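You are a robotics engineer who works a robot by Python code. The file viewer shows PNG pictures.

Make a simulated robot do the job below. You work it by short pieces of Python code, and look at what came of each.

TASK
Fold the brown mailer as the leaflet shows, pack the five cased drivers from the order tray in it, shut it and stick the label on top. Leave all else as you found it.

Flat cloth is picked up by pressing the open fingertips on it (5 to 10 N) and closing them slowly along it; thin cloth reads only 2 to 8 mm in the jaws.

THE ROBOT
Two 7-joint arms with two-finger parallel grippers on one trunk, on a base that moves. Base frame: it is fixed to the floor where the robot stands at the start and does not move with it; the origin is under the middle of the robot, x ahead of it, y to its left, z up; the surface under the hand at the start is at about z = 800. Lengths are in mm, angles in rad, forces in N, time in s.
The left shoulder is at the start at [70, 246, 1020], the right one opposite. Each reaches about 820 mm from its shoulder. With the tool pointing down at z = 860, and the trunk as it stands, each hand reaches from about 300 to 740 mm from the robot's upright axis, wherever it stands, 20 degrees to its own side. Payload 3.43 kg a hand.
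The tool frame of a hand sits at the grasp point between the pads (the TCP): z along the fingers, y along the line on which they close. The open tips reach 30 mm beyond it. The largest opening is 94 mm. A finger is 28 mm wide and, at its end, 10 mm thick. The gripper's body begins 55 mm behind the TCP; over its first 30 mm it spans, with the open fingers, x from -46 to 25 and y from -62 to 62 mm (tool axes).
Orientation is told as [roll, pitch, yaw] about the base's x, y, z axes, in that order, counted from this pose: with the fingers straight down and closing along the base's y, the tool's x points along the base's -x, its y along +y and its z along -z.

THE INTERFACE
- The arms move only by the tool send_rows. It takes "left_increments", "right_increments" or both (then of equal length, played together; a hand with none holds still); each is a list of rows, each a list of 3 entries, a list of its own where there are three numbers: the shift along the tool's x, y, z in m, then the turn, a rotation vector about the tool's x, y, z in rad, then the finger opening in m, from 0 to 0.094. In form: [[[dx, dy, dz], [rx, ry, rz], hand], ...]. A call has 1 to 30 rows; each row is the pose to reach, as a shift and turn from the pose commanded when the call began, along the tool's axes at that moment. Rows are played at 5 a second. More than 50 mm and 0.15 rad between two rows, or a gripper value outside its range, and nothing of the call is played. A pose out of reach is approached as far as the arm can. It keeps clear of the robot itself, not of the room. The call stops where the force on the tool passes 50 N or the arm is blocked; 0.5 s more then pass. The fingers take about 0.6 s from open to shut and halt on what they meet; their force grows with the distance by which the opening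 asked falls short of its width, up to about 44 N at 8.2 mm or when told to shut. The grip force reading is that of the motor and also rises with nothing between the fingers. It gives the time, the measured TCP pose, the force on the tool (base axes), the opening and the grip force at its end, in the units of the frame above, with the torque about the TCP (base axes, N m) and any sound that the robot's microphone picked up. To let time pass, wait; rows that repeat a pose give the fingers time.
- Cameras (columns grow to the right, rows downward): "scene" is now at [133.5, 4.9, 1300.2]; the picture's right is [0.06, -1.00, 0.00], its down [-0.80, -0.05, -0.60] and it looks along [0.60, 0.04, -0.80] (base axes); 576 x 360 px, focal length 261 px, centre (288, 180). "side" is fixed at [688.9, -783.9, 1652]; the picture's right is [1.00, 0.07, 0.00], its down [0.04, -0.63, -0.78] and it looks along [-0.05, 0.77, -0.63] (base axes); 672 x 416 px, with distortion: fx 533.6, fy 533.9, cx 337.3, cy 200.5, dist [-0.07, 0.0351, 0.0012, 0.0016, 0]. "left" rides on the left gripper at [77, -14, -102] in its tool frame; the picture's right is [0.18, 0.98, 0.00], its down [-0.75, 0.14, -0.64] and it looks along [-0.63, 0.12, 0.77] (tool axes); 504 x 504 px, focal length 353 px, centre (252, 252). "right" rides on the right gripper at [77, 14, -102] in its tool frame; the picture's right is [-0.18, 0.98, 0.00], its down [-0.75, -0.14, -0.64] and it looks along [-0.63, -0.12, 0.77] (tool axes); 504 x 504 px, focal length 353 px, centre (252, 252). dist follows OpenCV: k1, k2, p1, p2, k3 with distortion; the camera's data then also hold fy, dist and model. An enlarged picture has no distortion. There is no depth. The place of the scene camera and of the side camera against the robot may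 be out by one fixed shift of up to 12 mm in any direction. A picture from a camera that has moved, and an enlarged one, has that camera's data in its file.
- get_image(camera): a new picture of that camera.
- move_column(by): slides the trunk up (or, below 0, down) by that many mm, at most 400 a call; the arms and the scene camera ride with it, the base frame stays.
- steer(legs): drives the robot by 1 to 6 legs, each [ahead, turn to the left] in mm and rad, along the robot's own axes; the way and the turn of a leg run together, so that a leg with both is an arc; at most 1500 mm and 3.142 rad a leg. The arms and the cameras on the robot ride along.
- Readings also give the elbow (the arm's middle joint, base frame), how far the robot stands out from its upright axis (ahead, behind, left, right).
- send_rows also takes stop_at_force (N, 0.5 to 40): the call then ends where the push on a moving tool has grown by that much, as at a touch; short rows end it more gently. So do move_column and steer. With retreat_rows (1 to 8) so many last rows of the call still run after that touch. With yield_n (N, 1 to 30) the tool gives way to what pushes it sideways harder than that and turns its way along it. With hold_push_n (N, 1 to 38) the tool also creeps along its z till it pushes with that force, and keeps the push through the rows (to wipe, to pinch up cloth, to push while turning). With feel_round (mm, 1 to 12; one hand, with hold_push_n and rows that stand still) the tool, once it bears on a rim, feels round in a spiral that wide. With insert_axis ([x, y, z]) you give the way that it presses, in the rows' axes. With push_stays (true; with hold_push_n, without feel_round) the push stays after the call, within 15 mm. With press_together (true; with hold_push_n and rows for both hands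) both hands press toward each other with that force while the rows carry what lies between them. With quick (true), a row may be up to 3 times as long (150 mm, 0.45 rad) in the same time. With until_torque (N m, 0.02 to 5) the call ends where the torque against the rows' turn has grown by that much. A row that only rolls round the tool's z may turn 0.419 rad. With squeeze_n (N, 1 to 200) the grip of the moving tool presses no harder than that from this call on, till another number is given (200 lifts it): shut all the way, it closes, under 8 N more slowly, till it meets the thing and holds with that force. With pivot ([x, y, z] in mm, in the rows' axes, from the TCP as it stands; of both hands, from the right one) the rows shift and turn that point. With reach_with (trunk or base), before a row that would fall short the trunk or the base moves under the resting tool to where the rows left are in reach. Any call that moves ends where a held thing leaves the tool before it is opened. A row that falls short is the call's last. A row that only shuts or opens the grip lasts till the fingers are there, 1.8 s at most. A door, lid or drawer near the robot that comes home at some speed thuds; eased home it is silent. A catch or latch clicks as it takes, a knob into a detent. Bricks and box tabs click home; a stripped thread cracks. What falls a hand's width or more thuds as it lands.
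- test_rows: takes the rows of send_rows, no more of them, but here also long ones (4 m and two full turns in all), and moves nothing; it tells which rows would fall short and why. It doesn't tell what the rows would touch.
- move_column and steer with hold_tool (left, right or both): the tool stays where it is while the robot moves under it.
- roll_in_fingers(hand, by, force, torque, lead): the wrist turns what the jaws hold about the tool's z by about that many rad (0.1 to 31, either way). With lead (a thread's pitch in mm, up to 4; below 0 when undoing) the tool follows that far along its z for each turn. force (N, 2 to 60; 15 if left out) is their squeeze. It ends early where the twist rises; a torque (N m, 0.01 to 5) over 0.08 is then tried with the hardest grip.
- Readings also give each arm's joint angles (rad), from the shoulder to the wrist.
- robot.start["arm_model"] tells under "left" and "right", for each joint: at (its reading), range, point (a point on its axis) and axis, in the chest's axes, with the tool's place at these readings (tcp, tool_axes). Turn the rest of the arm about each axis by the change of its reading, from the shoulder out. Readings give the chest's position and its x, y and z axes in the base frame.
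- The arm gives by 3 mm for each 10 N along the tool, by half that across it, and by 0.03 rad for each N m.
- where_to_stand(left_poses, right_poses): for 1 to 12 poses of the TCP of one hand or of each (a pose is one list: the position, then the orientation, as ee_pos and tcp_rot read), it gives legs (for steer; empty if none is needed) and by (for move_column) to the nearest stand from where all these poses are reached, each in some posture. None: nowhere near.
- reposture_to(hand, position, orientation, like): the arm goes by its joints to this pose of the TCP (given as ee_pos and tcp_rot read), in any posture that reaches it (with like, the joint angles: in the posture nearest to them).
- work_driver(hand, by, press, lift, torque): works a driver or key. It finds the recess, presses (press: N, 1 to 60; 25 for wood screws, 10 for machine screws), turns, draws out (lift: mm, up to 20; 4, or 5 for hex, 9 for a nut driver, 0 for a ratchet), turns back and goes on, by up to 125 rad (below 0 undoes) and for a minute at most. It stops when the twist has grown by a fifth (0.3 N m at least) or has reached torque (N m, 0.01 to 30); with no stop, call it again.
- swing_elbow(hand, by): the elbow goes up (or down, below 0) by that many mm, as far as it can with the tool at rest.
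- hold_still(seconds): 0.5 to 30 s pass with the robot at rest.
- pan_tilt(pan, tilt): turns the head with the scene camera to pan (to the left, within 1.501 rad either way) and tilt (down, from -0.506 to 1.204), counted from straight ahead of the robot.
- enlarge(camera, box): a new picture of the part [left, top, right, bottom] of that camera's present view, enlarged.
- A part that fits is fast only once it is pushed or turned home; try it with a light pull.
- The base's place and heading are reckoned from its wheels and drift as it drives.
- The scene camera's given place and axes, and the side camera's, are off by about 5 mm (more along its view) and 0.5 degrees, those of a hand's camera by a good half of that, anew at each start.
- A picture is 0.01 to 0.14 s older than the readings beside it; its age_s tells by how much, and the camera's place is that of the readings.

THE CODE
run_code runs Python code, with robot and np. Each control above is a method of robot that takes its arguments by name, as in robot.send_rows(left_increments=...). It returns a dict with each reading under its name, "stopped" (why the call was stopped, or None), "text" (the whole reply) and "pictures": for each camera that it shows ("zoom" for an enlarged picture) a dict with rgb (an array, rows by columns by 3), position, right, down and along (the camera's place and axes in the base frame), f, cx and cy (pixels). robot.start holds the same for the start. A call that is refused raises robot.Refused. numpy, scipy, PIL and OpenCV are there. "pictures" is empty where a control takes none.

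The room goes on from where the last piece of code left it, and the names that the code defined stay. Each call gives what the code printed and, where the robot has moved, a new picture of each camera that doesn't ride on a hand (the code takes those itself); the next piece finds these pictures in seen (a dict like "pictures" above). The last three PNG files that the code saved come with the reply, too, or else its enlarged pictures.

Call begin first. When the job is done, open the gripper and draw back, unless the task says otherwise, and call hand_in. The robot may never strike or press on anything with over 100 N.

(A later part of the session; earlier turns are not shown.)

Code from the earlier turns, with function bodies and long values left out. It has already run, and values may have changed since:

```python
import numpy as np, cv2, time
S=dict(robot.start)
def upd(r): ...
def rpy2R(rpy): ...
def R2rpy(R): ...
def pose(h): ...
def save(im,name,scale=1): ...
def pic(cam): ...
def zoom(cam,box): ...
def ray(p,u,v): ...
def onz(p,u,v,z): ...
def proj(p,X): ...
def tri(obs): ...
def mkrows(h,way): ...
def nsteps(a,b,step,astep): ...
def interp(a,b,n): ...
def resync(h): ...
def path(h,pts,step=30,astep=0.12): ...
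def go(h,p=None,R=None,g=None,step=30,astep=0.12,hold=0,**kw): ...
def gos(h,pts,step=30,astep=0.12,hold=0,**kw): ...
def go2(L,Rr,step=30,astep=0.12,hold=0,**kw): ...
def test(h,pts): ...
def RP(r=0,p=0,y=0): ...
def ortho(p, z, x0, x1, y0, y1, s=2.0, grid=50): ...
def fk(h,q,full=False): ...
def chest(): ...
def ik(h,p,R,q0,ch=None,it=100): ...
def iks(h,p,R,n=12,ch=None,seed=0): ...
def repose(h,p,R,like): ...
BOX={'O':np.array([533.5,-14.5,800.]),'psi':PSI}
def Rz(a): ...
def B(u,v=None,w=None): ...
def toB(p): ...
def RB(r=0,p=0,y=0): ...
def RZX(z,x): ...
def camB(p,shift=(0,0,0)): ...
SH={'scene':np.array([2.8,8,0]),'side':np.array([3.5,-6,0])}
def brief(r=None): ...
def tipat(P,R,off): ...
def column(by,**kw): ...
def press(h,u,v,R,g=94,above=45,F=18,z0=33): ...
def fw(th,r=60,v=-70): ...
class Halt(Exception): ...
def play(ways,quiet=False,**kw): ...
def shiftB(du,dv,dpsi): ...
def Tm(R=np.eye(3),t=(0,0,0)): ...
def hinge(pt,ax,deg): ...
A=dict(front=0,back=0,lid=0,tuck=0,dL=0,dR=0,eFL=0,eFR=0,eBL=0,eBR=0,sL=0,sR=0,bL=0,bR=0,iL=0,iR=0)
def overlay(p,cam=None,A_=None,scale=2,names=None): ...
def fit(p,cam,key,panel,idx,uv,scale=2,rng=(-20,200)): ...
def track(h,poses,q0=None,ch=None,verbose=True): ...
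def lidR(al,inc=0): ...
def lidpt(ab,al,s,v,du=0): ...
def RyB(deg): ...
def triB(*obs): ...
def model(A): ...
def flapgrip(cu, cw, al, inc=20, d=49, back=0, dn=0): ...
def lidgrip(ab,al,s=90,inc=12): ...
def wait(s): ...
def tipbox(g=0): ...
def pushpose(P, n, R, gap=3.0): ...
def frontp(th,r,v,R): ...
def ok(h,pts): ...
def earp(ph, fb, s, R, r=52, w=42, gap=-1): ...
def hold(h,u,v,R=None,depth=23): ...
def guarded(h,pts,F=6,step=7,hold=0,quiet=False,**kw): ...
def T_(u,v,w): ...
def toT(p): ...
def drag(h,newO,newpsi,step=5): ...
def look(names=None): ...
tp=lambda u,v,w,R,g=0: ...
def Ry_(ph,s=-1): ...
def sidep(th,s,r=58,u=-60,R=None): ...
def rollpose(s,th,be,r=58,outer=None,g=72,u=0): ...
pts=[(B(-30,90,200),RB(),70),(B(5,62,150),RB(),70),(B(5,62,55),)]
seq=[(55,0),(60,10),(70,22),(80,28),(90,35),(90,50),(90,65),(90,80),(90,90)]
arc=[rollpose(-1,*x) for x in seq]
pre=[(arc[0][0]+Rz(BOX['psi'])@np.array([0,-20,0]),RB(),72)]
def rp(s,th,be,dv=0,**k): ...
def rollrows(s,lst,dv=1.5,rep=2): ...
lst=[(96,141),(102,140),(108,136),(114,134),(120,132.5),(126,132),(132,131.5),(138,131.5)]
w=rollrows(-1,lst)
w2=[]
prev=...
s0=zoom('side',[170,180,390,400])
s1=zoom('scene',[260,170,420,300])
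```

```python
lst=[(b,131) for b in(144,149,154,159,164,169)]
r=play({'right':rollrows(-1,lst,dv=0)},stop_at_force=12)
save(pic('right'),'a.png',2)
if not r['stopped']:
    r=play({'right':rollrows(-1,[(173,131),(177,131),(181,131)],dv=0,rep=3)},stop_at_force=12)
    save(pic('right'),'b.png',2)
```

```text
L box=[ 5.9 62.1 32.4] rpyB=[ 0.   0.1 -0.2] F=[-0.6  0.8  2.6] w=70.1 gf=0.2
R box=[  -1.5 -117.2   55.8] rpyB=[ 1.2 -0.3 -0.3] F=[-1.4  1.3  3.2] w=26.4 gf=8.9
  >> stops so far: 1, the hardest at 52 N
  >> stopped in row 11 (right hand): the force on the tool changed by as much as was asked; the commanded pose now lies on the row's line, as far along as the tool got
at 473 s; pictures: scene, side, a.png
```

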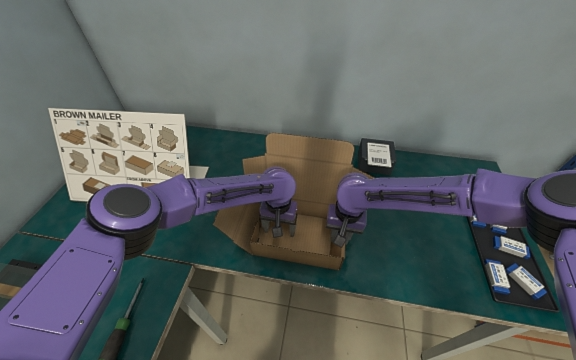

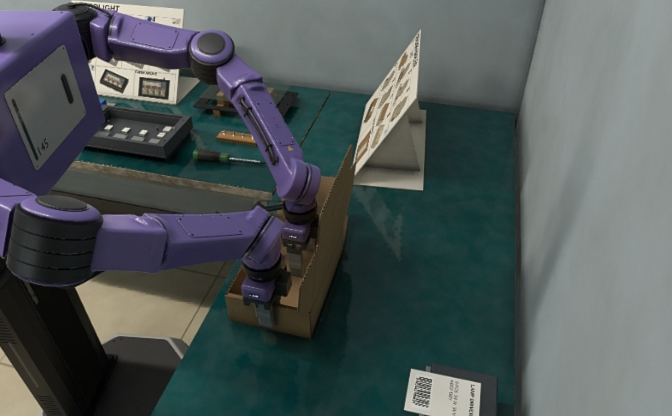

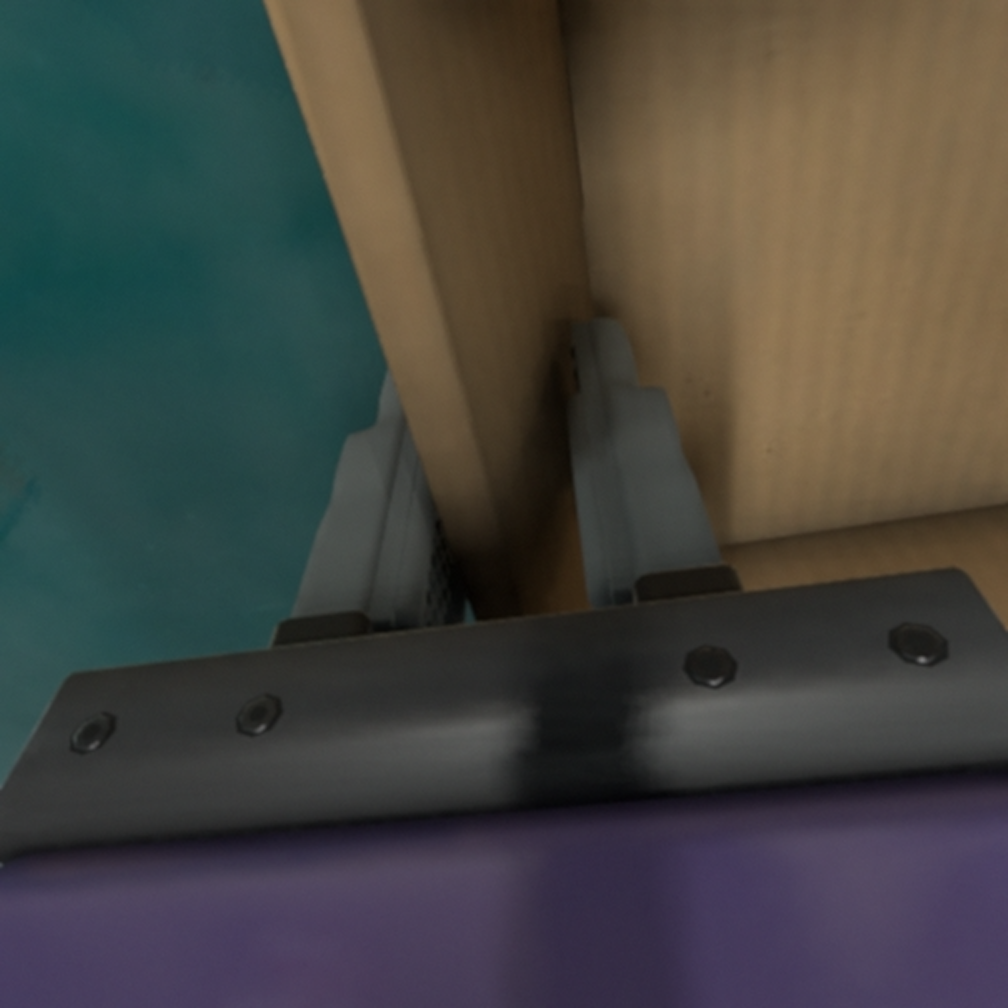

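```python
At={**A,'sR':90,'bR':84,'iR':84}
s0=zoom('side',[215,265,325,345]);save(s0,'b.png',2)
s1=zoom('scene',[305,205,365,280]);save(s1,'a.png',2)
pl=pic('left');save(pl,'c.png',2)
print(S['right_torque'])
```

```text
[0.44, -0.08, 0.11]
at 473 s; pictures: b.png, a.png, c.png
```

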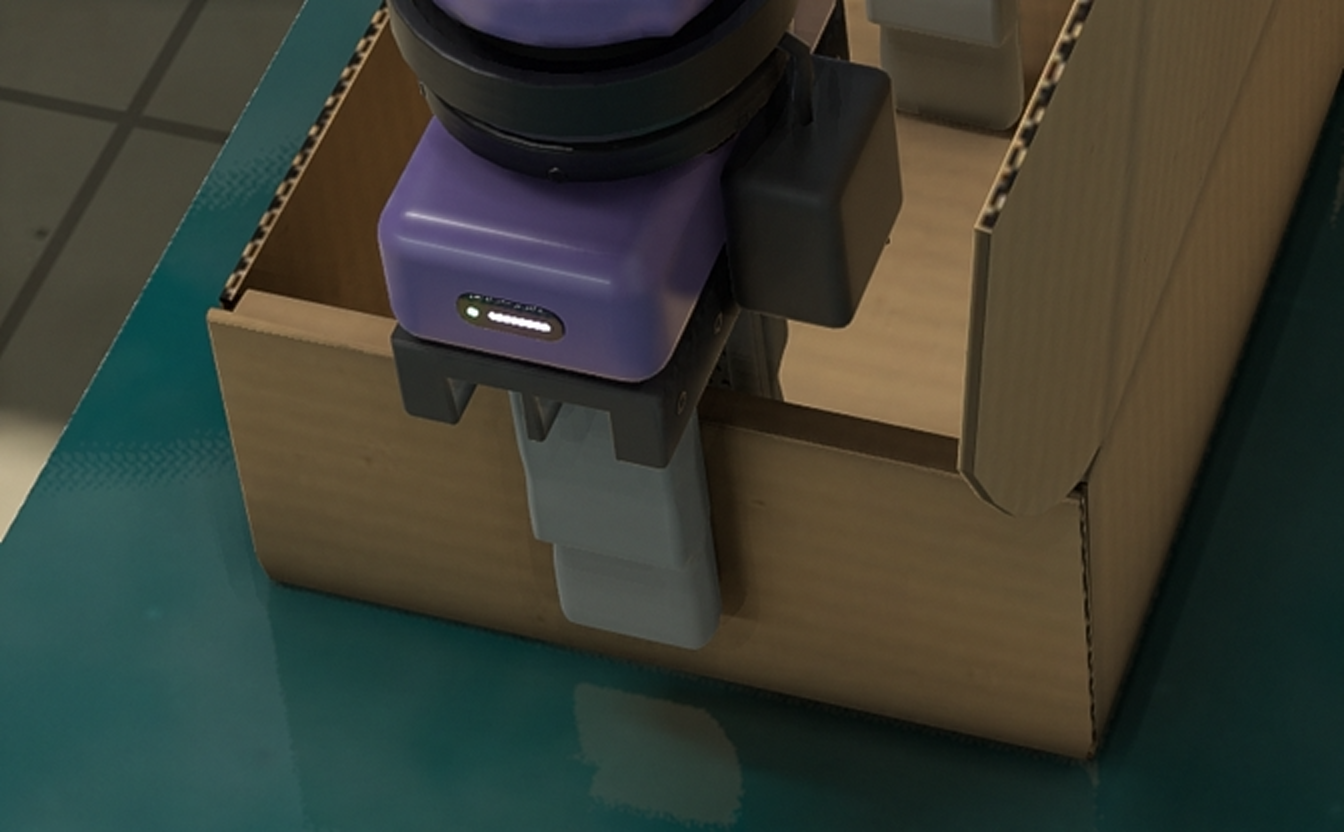

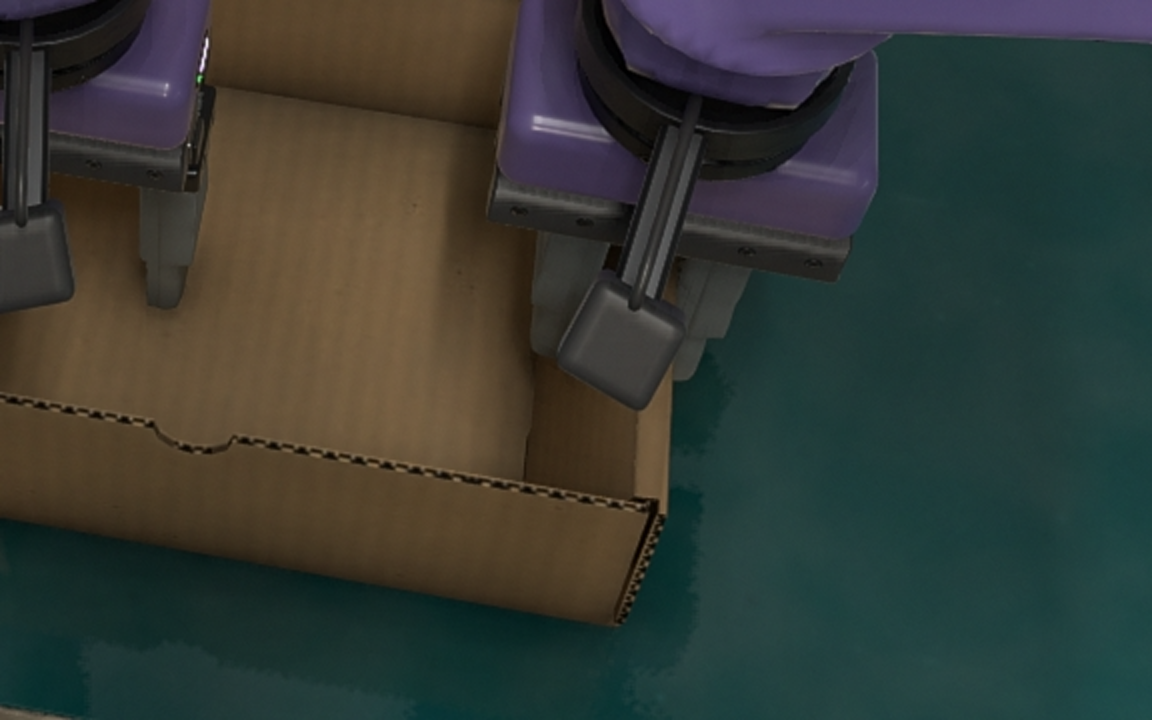

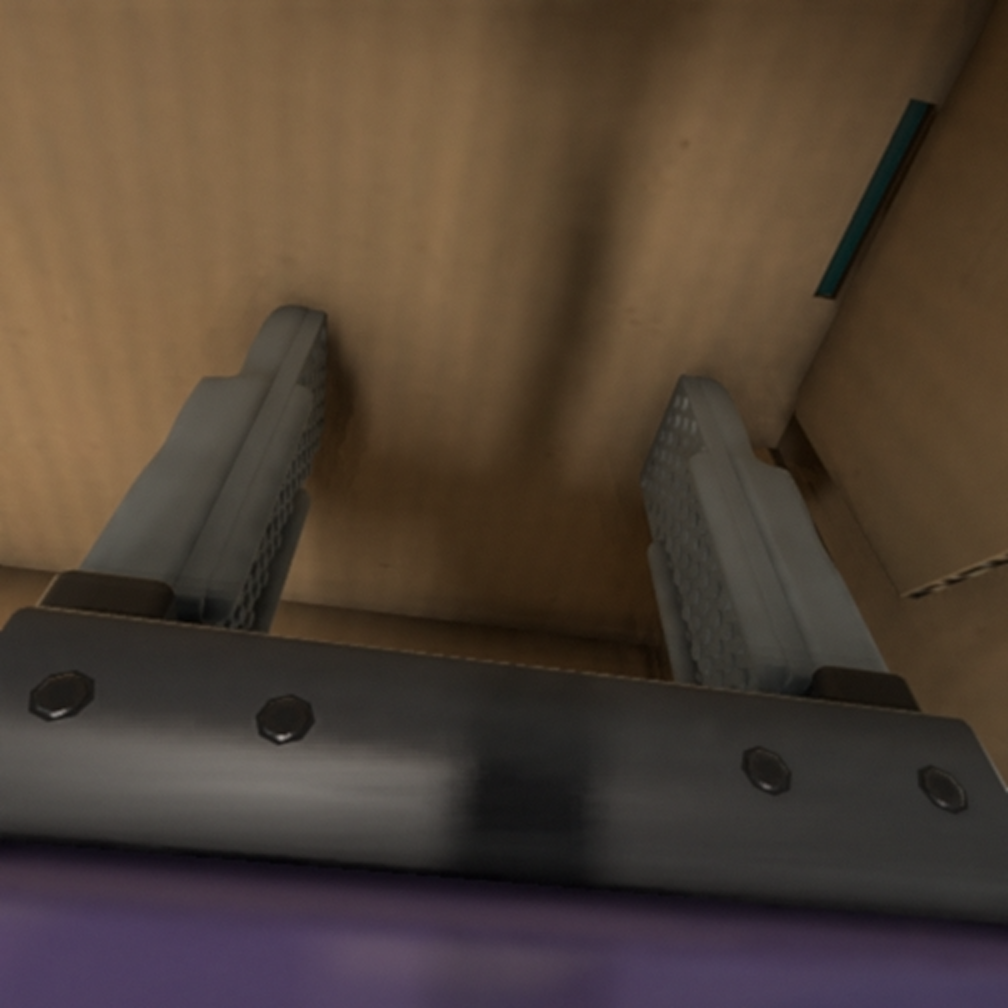

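```python
go('left',B(5,62,27),RB(),step=3,hold=1,quiet=True)
for g in(22,18,14,10):
    r=go('right',B(0,-(130.5-max(g,13)/2),56),RB(),g,hold=4); print(S['right_torque'])
    if 'click' in r['text']: break
save(pic('right'),'a.png',2)
```

```text
L box=[ 6.  62.  32.3] rpyB=[ 0.   0.1 -0.1] F=[-2.7 -0.3 14.4] w=70.1 gf=0.1
R box=[  -1.3 -117.2   56. ] rpyB=[ 0.7 -0.3 -0.1] F=[ 0.3  6.  -0.3] w=25.2 gf=17.4
  >> stops so far: 1, the hardest at 52 N
[0.78, -0.44, 0.06]
L box=[ 6.1 62.  32.3] rpyB=[ 0.   0.  -0.1] F=[-2.6 -1.  15.5] w=70.0 gf=0.1
R box=[  -0.9 -119.1   56.8] rpyB=[ 0.8 -0.3 -0. ] F=[0.2 8.2 1. ] w=21.5 gf=19.1
  >> stops so far: 1, the hardest at 52 N
[0.86, -0.11, 0.11]
L box=[ 6.2 62.1 32.3] rpyB=[ 0.   0.  -0.1] F=[-2.4 -1.4 14.3] w=70.0 gf=0.0
R box=[  -0.9 -121.3   58.3] rpyB=[ 0.3 -0.5  0.1] F=[0.1 6.2 3.6] w=16.6 gf=15.1
  >> stops so far: 1, the hardest at 52 N
[0.65, -0.14, 0.0]
L box=[ 6.2 62.2 32.3] rpyB=[ 0.   0.  -0.1] F=[-2.5  0.4 14.5] w=70.0 gf=0.1
R box=[  -2.5 -122.5   58.2] rpyB=[-0.2 -0.4  0. ] F=[-1.2  4.7  2.9] w=14.4 gf=21.5
  >> stops so far: 1, the hardest at 52 N
[0.33, -0.47, 0.0]
at 479 s; pictures: scene, side, a.png
```

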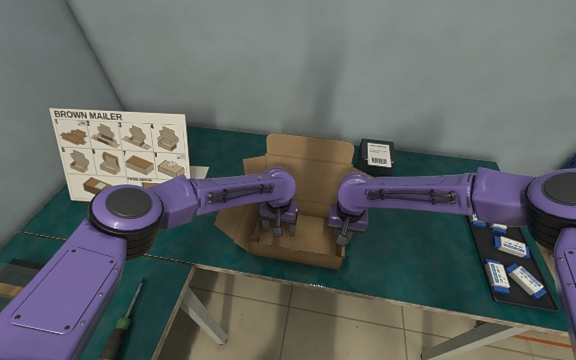

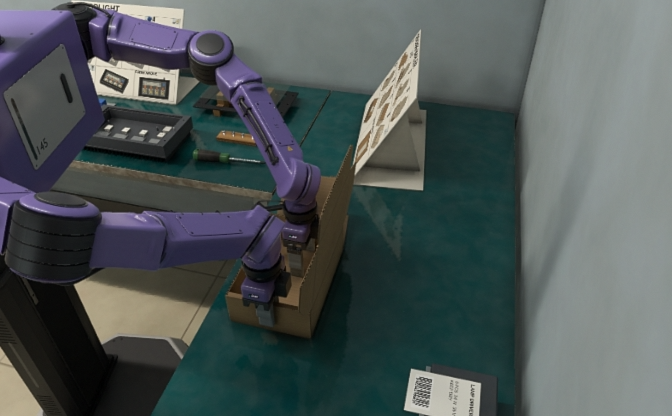

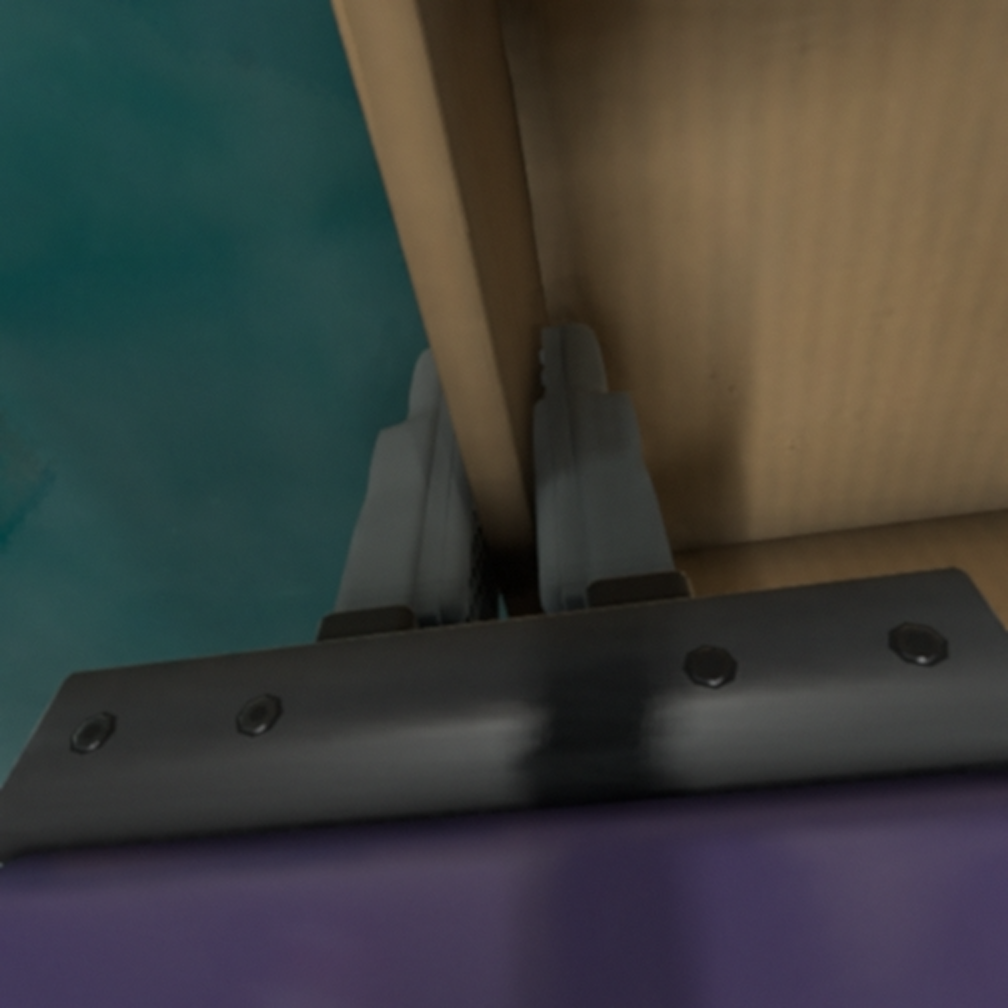

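```python
r=go('right',B(0,-124.5,56),RB(),0,hold=5); print(S['right_torque'])
if 'click' not in r['text']:
    r=go('right',B(0,-126,55),RB(-2,0,0),0,hold=5); print(S['right_torque'])
save(pic('right'),'a.png',2)
```

```text
L box=[ 6.2 62.2 32.3] rpyB=[ 0.   0.  -0.1] F=[-2.9 -0.4 13.4] w=70.0 gf=0.0
R box=[  -2.5 -123.    58.2] rpyB=[-0.7 -0.1  0.1] F=[-0.3  4.6  4.6] w=12.8 gf=43.3
  >> stops so far: 1, the hardest at 52 N
[0.27, -0.26, -0.01]
L box=[ 6.2 62.1 32.3] rpyB=[ 0.1 -0.2  0.1] F=[-1.5 -0.7 14.2] w=70.0 gf=0.0
R box=[  -1.1 -123.4   58.3] rpyB=[-1.7 -0.1  0.3] F=[-3.4  7.2  5.7] w=13.0 gf=44.3
  >> stops so far: 1, the hardest at 52 N
[0.74, -0.01, 0.01]
at 482 s; pictures: scene, side, a.png
```

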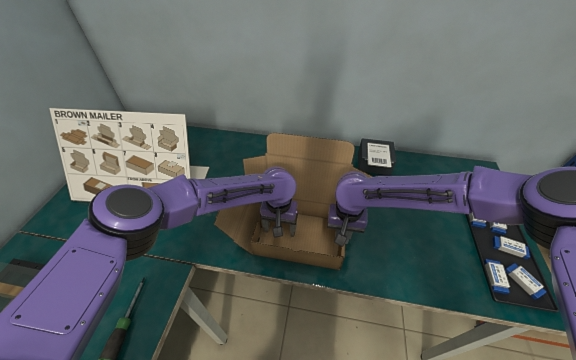

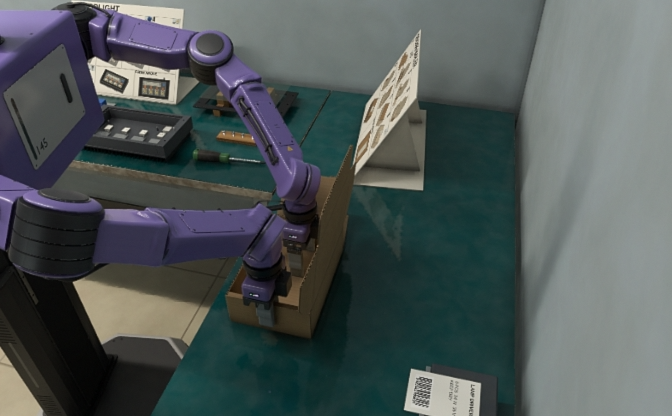

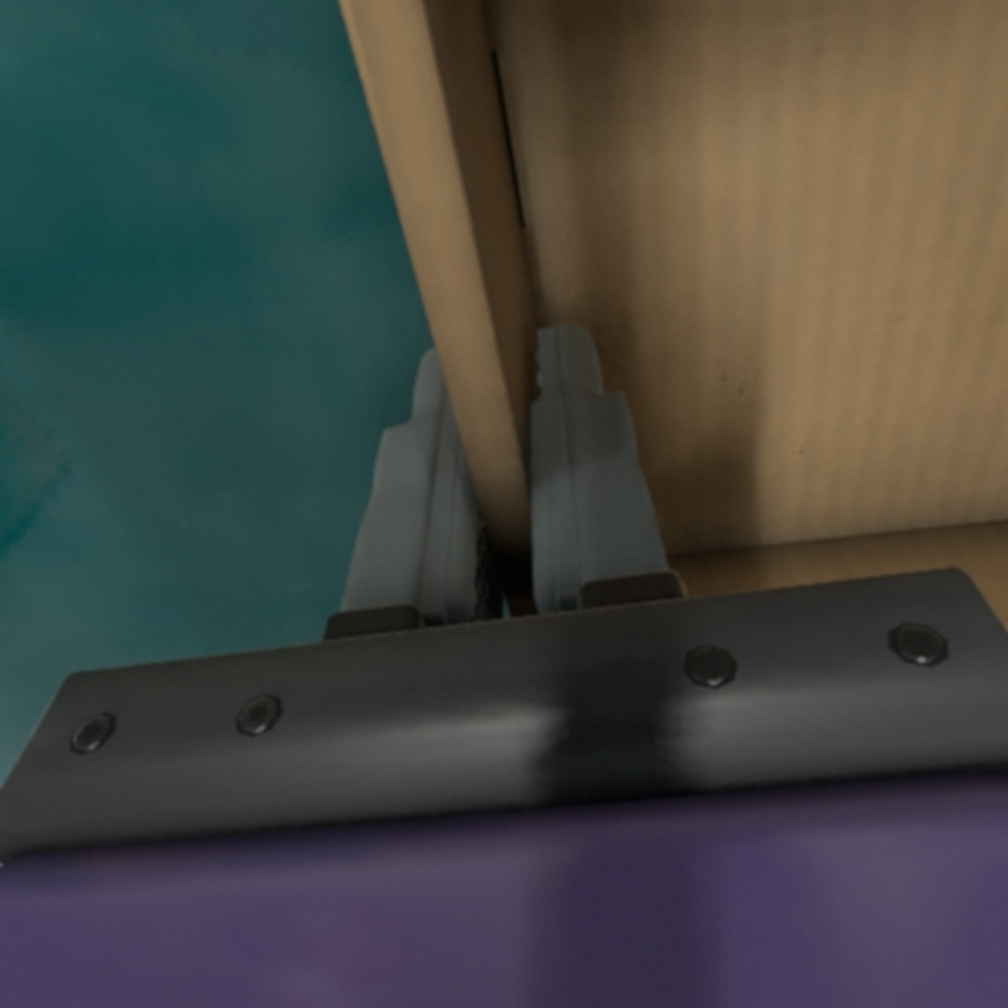

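```python
r=go('right',B(0,-125,50),RB(-1,0,0),0,step=2,hold=5); print(S['right_torque'])
save(zoom('right',[180,0,330,150]),'a.png',2)
r=go('right',B(0,-123,57),RB(),0,step=3,hold=1,quiet=True)
for g in(16,20,26):
    r=go('right',B(0,-(131-g/2),57),RB(),g,hold=3)
save(zoom('right',[180,0,330,150]),'b.png',2)
save(pic('right'),'c.png',2)
```

```text
L box=[ 6.2 62.1 32.3] rpyB=[ 0.1 -0.3  0.1] F=[ 1.5 -0.8 12.4] w=70.0 gf=0.2
R box=[  -1.  -123.3   58.3] rpyB=[-1.  -0.2  0.1] F=[-4.1  2.2 17. ] w=12.9 gf=44.5
  >> stops so far: 1, the hardest at 52 N
[0.43, -0.11, -0.04]
L box=[ 6.4 62.1 32.3] rpyB=[ 0.1 -0.1  0.1] F=[-2.4  0.6 14.4] w=70.0 gf=0.0
R box=[  -0.1 -122.8   57.9] rpyB=[-0.9  0.2  0.3] F=[-1.2  1.5 -0.6] w=16.3 gf=2.8
  >> stops so far: 1, the hardest at 52 N
L box=[ 6.4 62.1 32.3] rpyB=[ 0.1 -0.1  0.1] F=[-2.7  0.9 15.6] w=70.0 gf=0.1
R box=[  -1.2 -121.3   56.6] rpyB=[-0.8  0.  -0.3] F=[ 0.5 -0.7  0.1] w=20.0 gf=0.0
  >> stops so far: 1, the hardest at 52 N
L box=[ 6.4 62.1 32.3] rpyB=[ 0.1 -0.1  0.1] F=[-3.3 -0.1 15.1] w=70.0 gf=0.1
R box=[  -1.2 -117.4   56.7] rpyB=[-0.8 -0.1 -0.3] F=[-0.9 -0.9 -0.3] w=26.5 gf=0.1
  >> stops so far: 1, the hardest at 52 N
at 488 s; pictures: scene, side, a.png, b.png, c.png
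```

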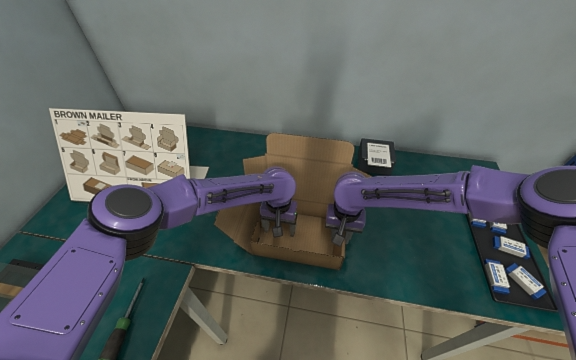

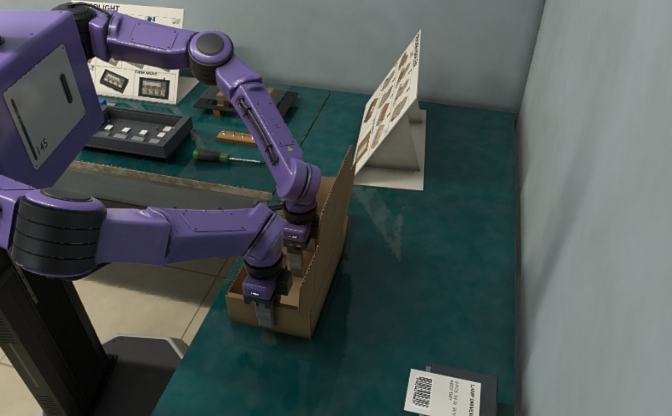

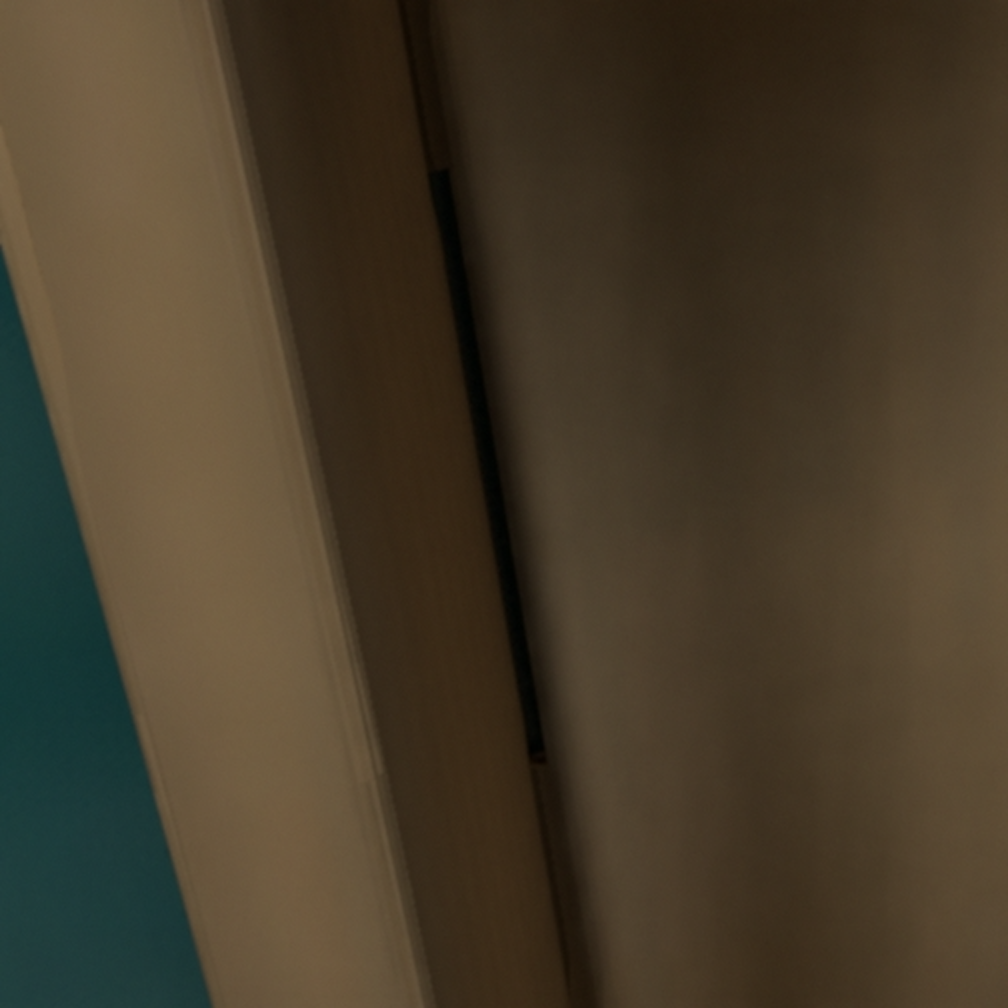

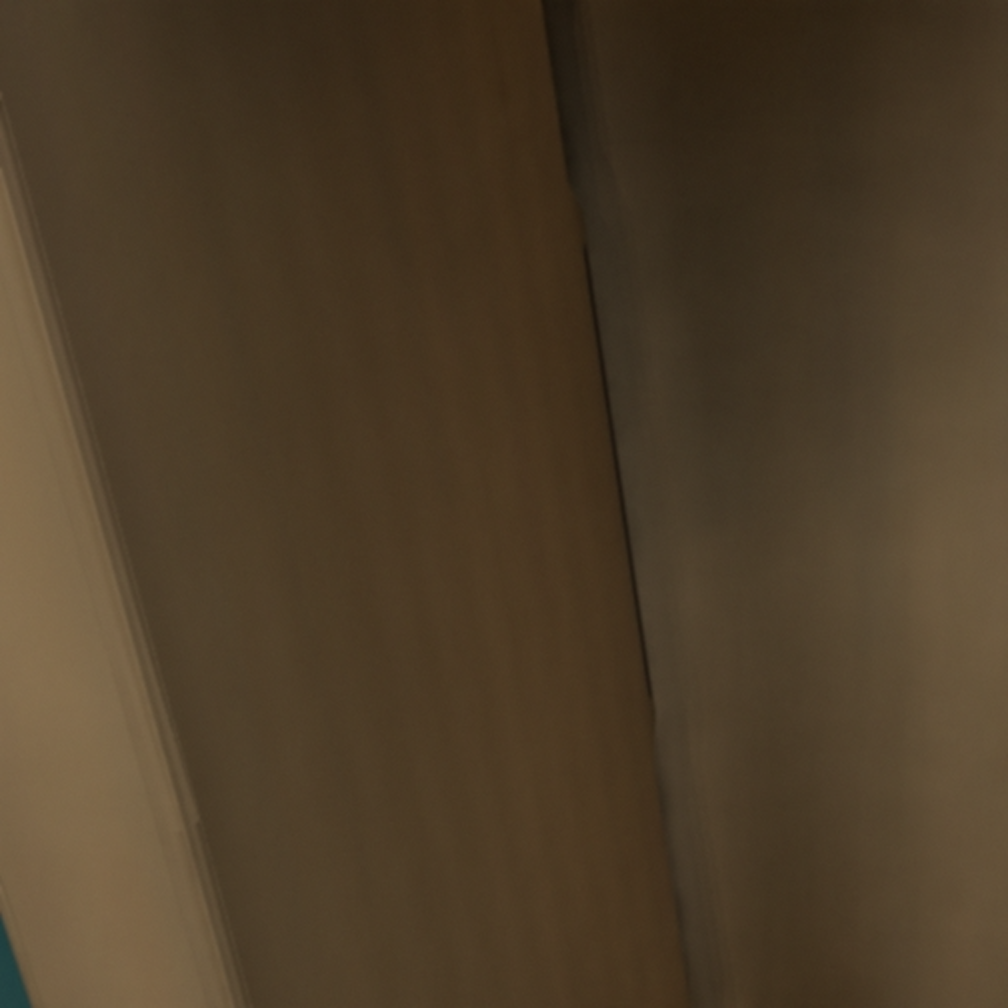

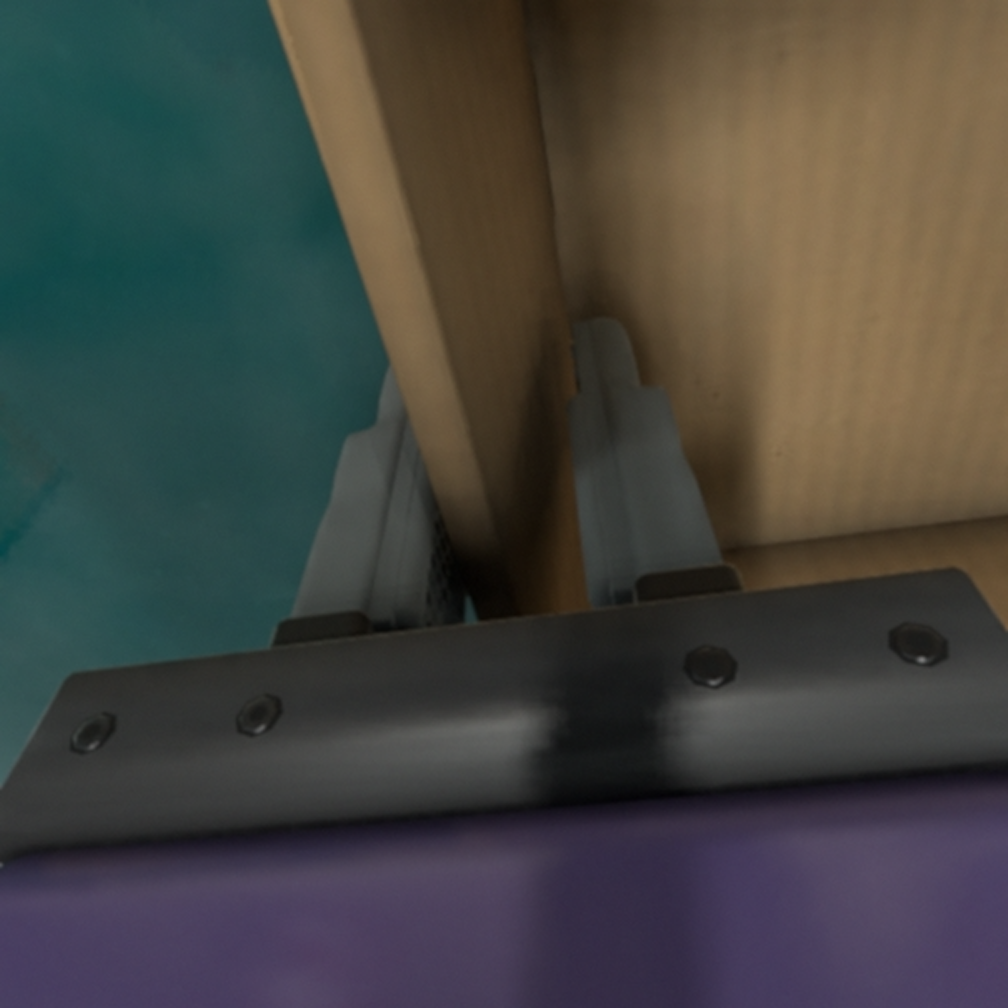

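```python
print({k:v for k,v in S.items() if k not in robot.start})
go('right',B(0,-118,57),RB(),40,hold=2,quiet=True)
go('right',B(0,-118,150),step=15,quiet=True)
go('left',B(5,62,60),step=8,quiet=True)
go('left',B(-10,62,150),step=15,quiet=True)
go('left',B(-120,200,220),quiet=True)
pts=[(B(-30,-100,170),RB(0,0,-45),94),(B(-10,-105,150),RB(0,0,-90),94)]
ok('right',pts);gos('right',pts)
pr=pic('right');save(overlay(pr,None,{**A,'sR':90,'bR':90,'iR':90},names=['floor','iR']),'a.png')
```

```text
{"left joints allow a turn about the tool's z of": [4.014, -2.443], 'right hand out of reach, approached as far as the arm can': 'row 1', "right joints allow a turn about the tool's z of": [2.618, -4.538], 'stopped in row 12 (right hand)': "the force on the tool changed by as much as was asked; the commanded pose now lies on the row's line, as far along as the tool got", 'stopped in row 4 (left hand)': "the force on the tool changed by as much as was asked; the commanded pose now lies on the row's line, as far along as the tool got", 'left_mean force': [-2.73, 1.51, 14.81], 'right_mean force': [0.01, -0.54, 0.35], 'stopped in row 9 (right hand)': "the force on the tool changed by as much as was asked; the commanded pose now lies on the row's line, as far along as the tool got", 'stopped in row 16 (right hand)': 'the held thing left the tool; the commanded pose is now the measured one', 'stops so far': '1, the hardest at 52 N', 'stopped in row 24 (right hand)': 'the force on the tool passed its limit at 52 N (the readings are from after the stop); the commanded pose is now the measured one', 'stopped in row 11 (right hand)': "the force on the tool changed by as much as was asked; the commanded pose now lies on the row's line, as far along as the tool got"}
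L box=[-120.6  200.6  216.3] rpyB=[ 0.  0. -0.] F=[0.6 0.  0.1] w=70.1 gf=0.1
R box=[ -10.6 -101.7  151.1] rpyB=[ -0.3  -1.  -89.9] F=[-1.1  0.2 -0.6] w=93.9 gf=0.1
  >> stops so far: 1, the hardest at 52 N
at 501 s; pictures: scene, side, a.png
```

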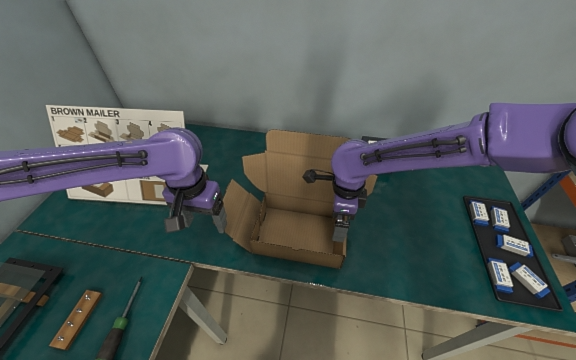

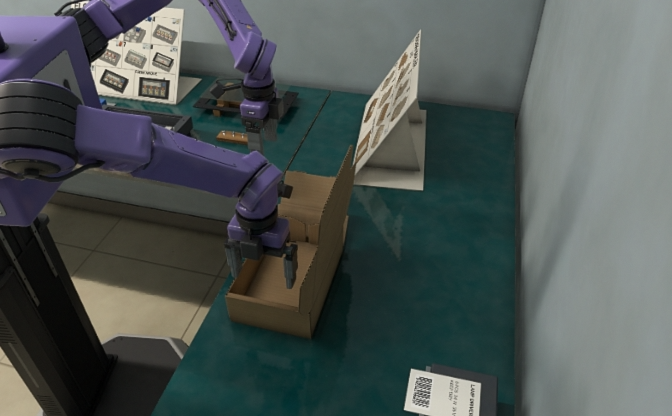

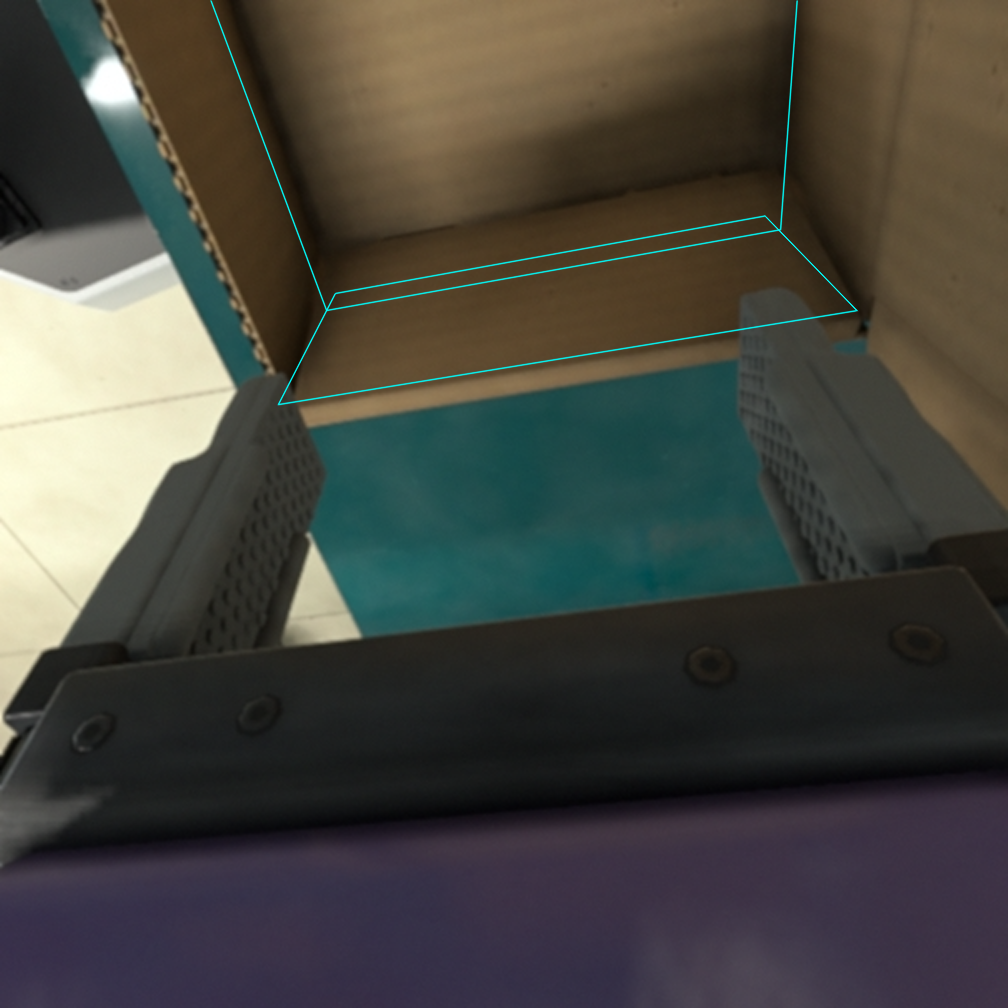

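```python
a=zoom('right',[150,60,280,190]);b=zoom('right',[290,40,420,170])
def bright(p,g=0.6): return (255*(p['rgb']/255.)**g).astype('u1')
save(bright(a),'a.png',2);save(bright(b),'b.png',2)
q=camB(pr)
for uv in((330,246),(765,169)): print(onz(q,uv[0]/2,uv[1]/2,3))
for uv in((312,426),(735,360)): print(onz(q,uv[0]/2,uv[1]/2,79))
s0=zoom('side',[215,265,325,345]);save(overlay(s0,'side',{**A,'sR':90,'bR':90,'iR':90},names=['floor','sR','iR']),'c.png')
```

```text
[ -73. -104.    3.]
[  76.1 -105.6    3. ]
[ -72.5 -128.4   79. ]
[  48.7 -128.7   79. ]
at 501 s; pictures: a.png, b.png, c.png
```

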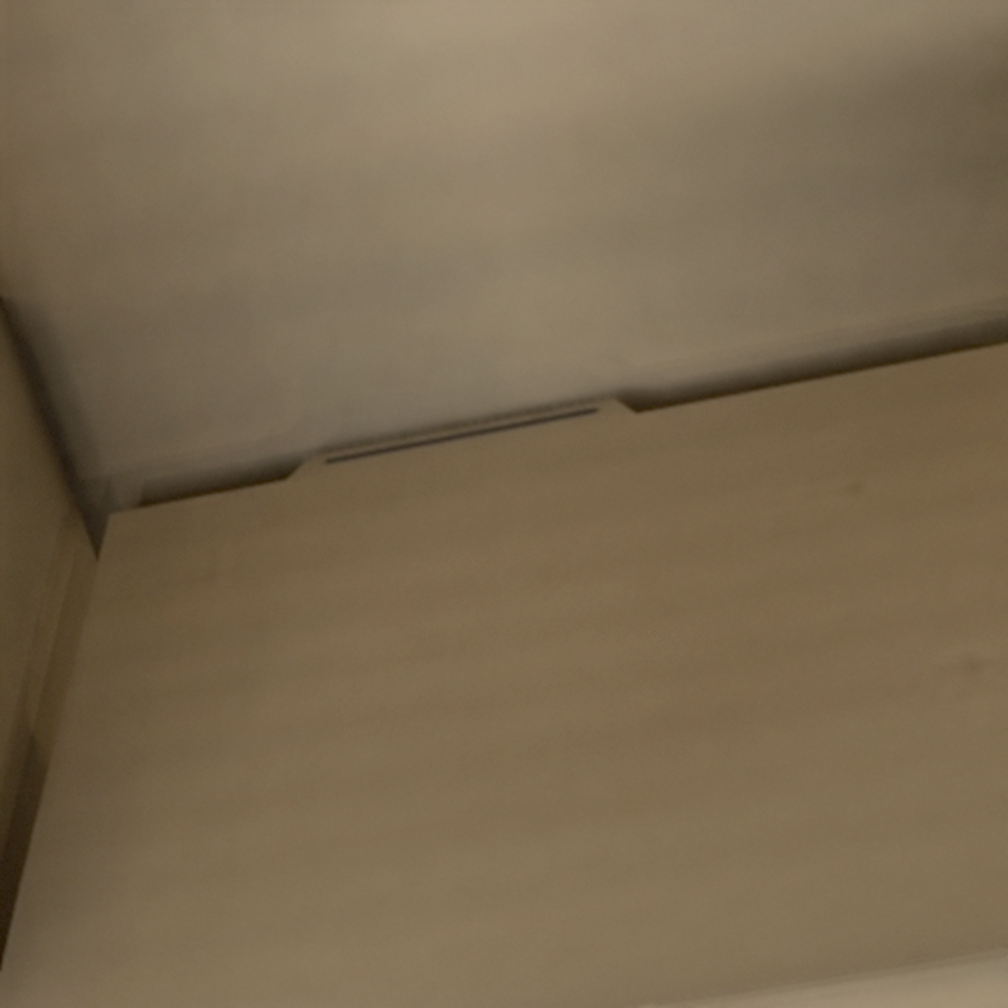

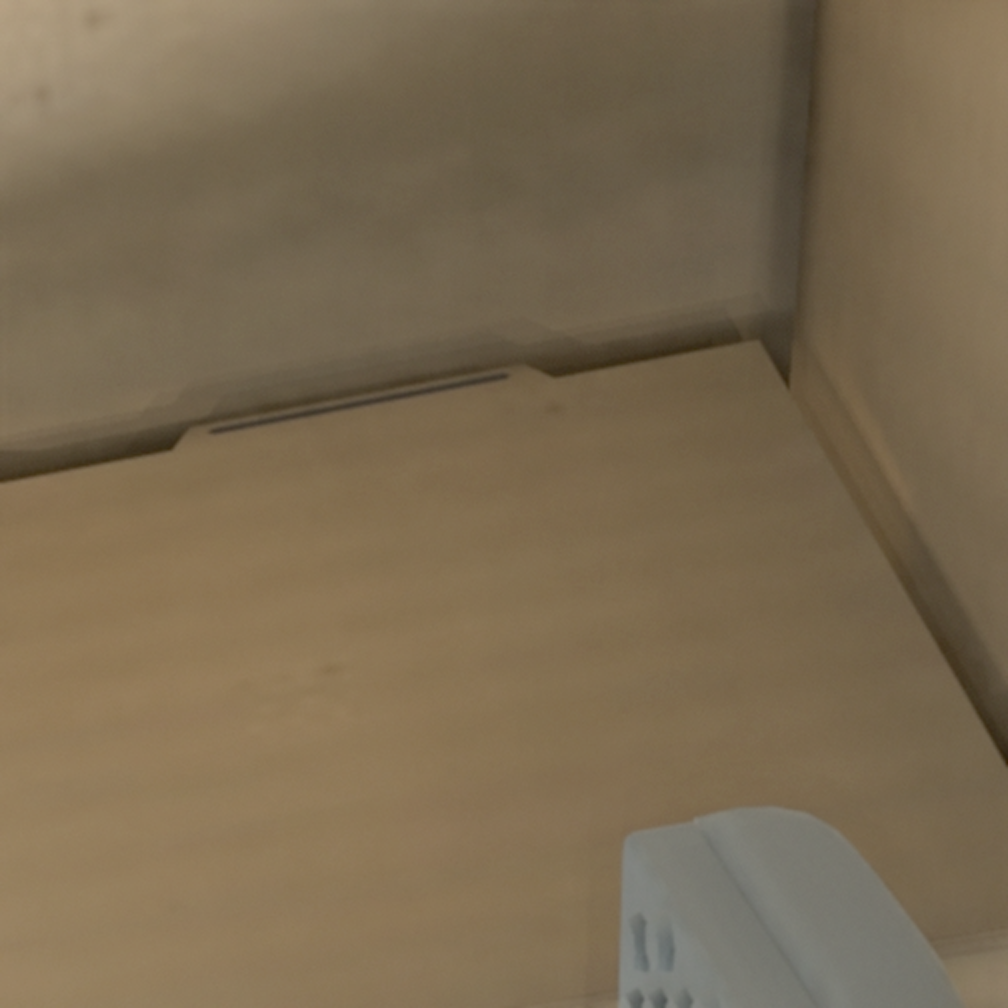

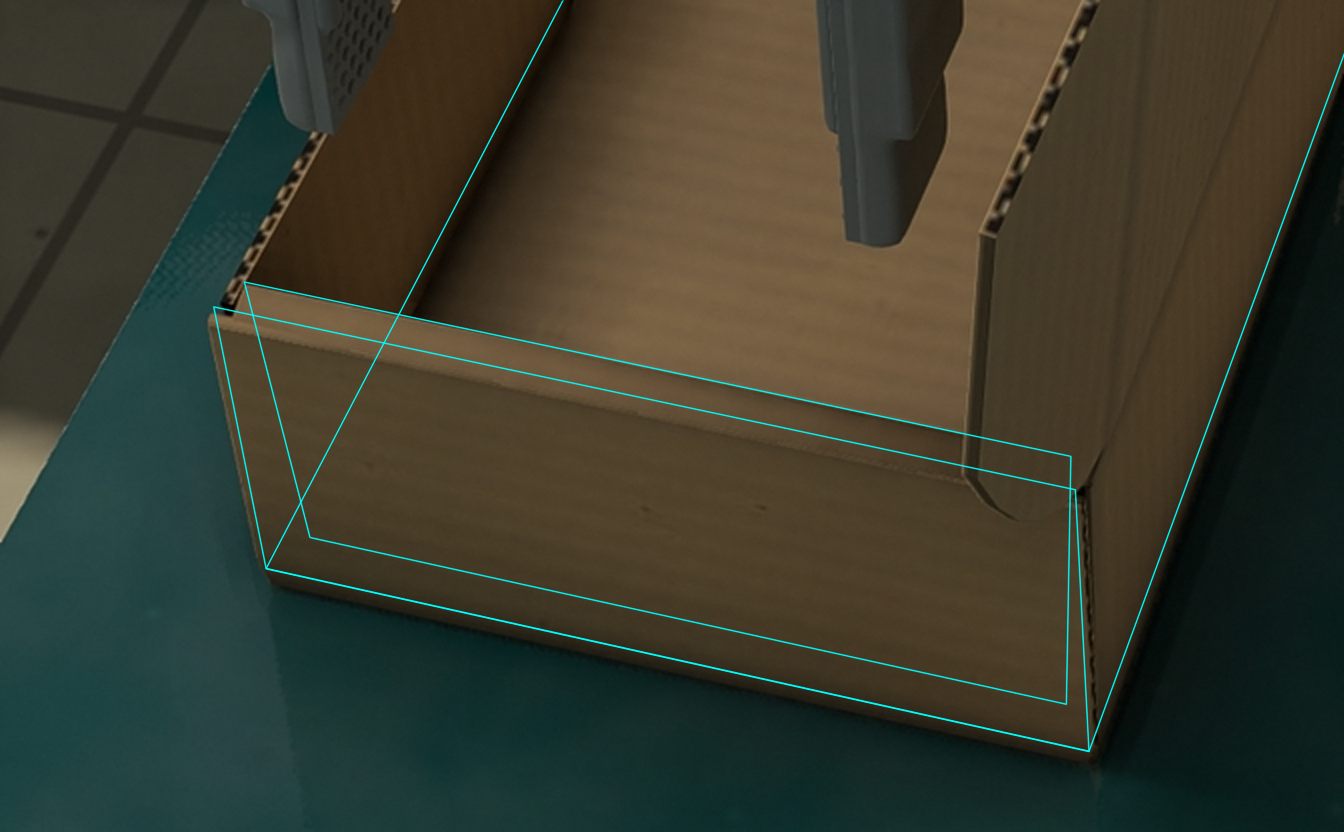

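```python
def sounds(r):
    return [l for l in r['text'].split('\n') if any(k in l.lower() for k in('click','sound','thud','crack','heard'))]
def pinchpose(s,g,roll=8,wtip=22,vout=131,dw=0):
    R=RB(s*roll,0,0);a=np.radians(roll)
    yo=np.array([np.cos(a),np.sin(a)]);z=np.array([np.sin(a),-np.cos(a)]) # in (|v|,w)
    P=np.array([vout,77.])
    tipo=P+z*((77-wtip-3)/np.cos(a))
    c=tipo-yo*g/2-z*30
    return B(0,s*c[0],c[1]+dw),R,g
pts=[(B(-30,-100,170),RB(0,0,-45),44),(B(0,-110,150),RB(-4,0,0),44)]
ok('right',pts);gos('right',pts,quiet=True)
gos('left',[(B(-30,90,200),RB(),70),(B(5,58,150),RB(),70),(B(5,58,55),)],quiet=True)
hold('left',5,58,depth=22)
p,R,g=pinchpose(-1,44,vout=135,wtip=28)
go('right',p-R[:,2]*75,R,g,step=15,quiet=True)
guarded('right',[(p,R,g)],F=6,step=8)
for g in(38,33,29,26,23,20):
    p,R,_=pinchpose(-1,max(g,22),wtip=28)
    r=go('right',p,R,g,hold=3,quiet=True);print(g,S['right_width'],S['right_grasp_force'],toB(S['right_ee_pos']),S['right_ft_force'],S['right_torque'],sounds(r))
save(bright(zoom('right',[180,0,330,150])),'a.png',2)
save(pic('right'),'c.png',2)
```

```text
L box=[ 5.5 58.  32.8] rpyB=[ 0.1 -0.2 -0. ] F=[-0.9  1.4 25.1] w=70.0 gf=0.1
R box=[  -4.3 -109.1  151.4] rpyB=[-5.2 -0.2 -0.2] F=[-0.3 -0.4 -0.1] w=44.1 gf=0.1
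  >> stops so far: 1, the hardest at 52 N
L box=[ 5.5 58.  32.8] rpyB=[ 0.1 -0.2 -0. ] F=[-0.7  1.  24.6] w=70.0 gf=0.0
R box=[   1.2 -114.3   59.9] rpyB=[-9.1  0.   0. ] F=[ 0.4 -0.2  0.8] w=44.1 gf=0.1
  >> stops so far: 1, the hardest at 52 N
38 37.9 0.1 [  -0.7 -114.6   59. ] [0.3, -2.0, -0.1] [0.06, -0.02, 0.0] []
33 33.1 0.3 [  -0.6 -116.5   58.6] [-0.8, -0.1, 0.2] [0.0, 0.0, -0.01] []
29 29.5 0.1 [   0.1 -118.5   58.8] [-0.9, -0.4, 0.0] [0.0, -0.02, 0.0] []
26 25.5 1.2 [  -0.4 -119.9   60.3] [0.7, -1.6, 0.5] [0.03, 0.02, -0.02] []
L box=[ 6.3 58.1 33.9] rpyB=[-0.1  0.  -0.1] F=[-3.2  0.2  5.2] w=70.0 gf=0.2
R box=[  -0.3 -121.    59.6] rpyB=[-8.7 -0.1  0.1] F=[-0.4  0.4 -1.3] w=26.7 gf=0.2
  >> stops so far: 1, the hardest at 52 N
  >> stopped in row 4 (right hand): the held thing left the tool; the commanded pose is now the measured one
Traceback (most recent call last):
  File "code71", line 20, in <module>
    r=go('right',p,R,g,hold=3,quiet=True);print(g,S['right_width'],S['right_grasp_force'],toB(S['right_ee_pos']),S['right_ft_force'],S['right_torque'],sounds(r))
  File "code3", line 53, in go
    return play({h:w},**kw)
  File "code15", line 22, in play
    if bad: brief(r); raise Halt()
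                      ^^^^^^^^^^^^
Halt
at 520 s; pictures: scene, side
```

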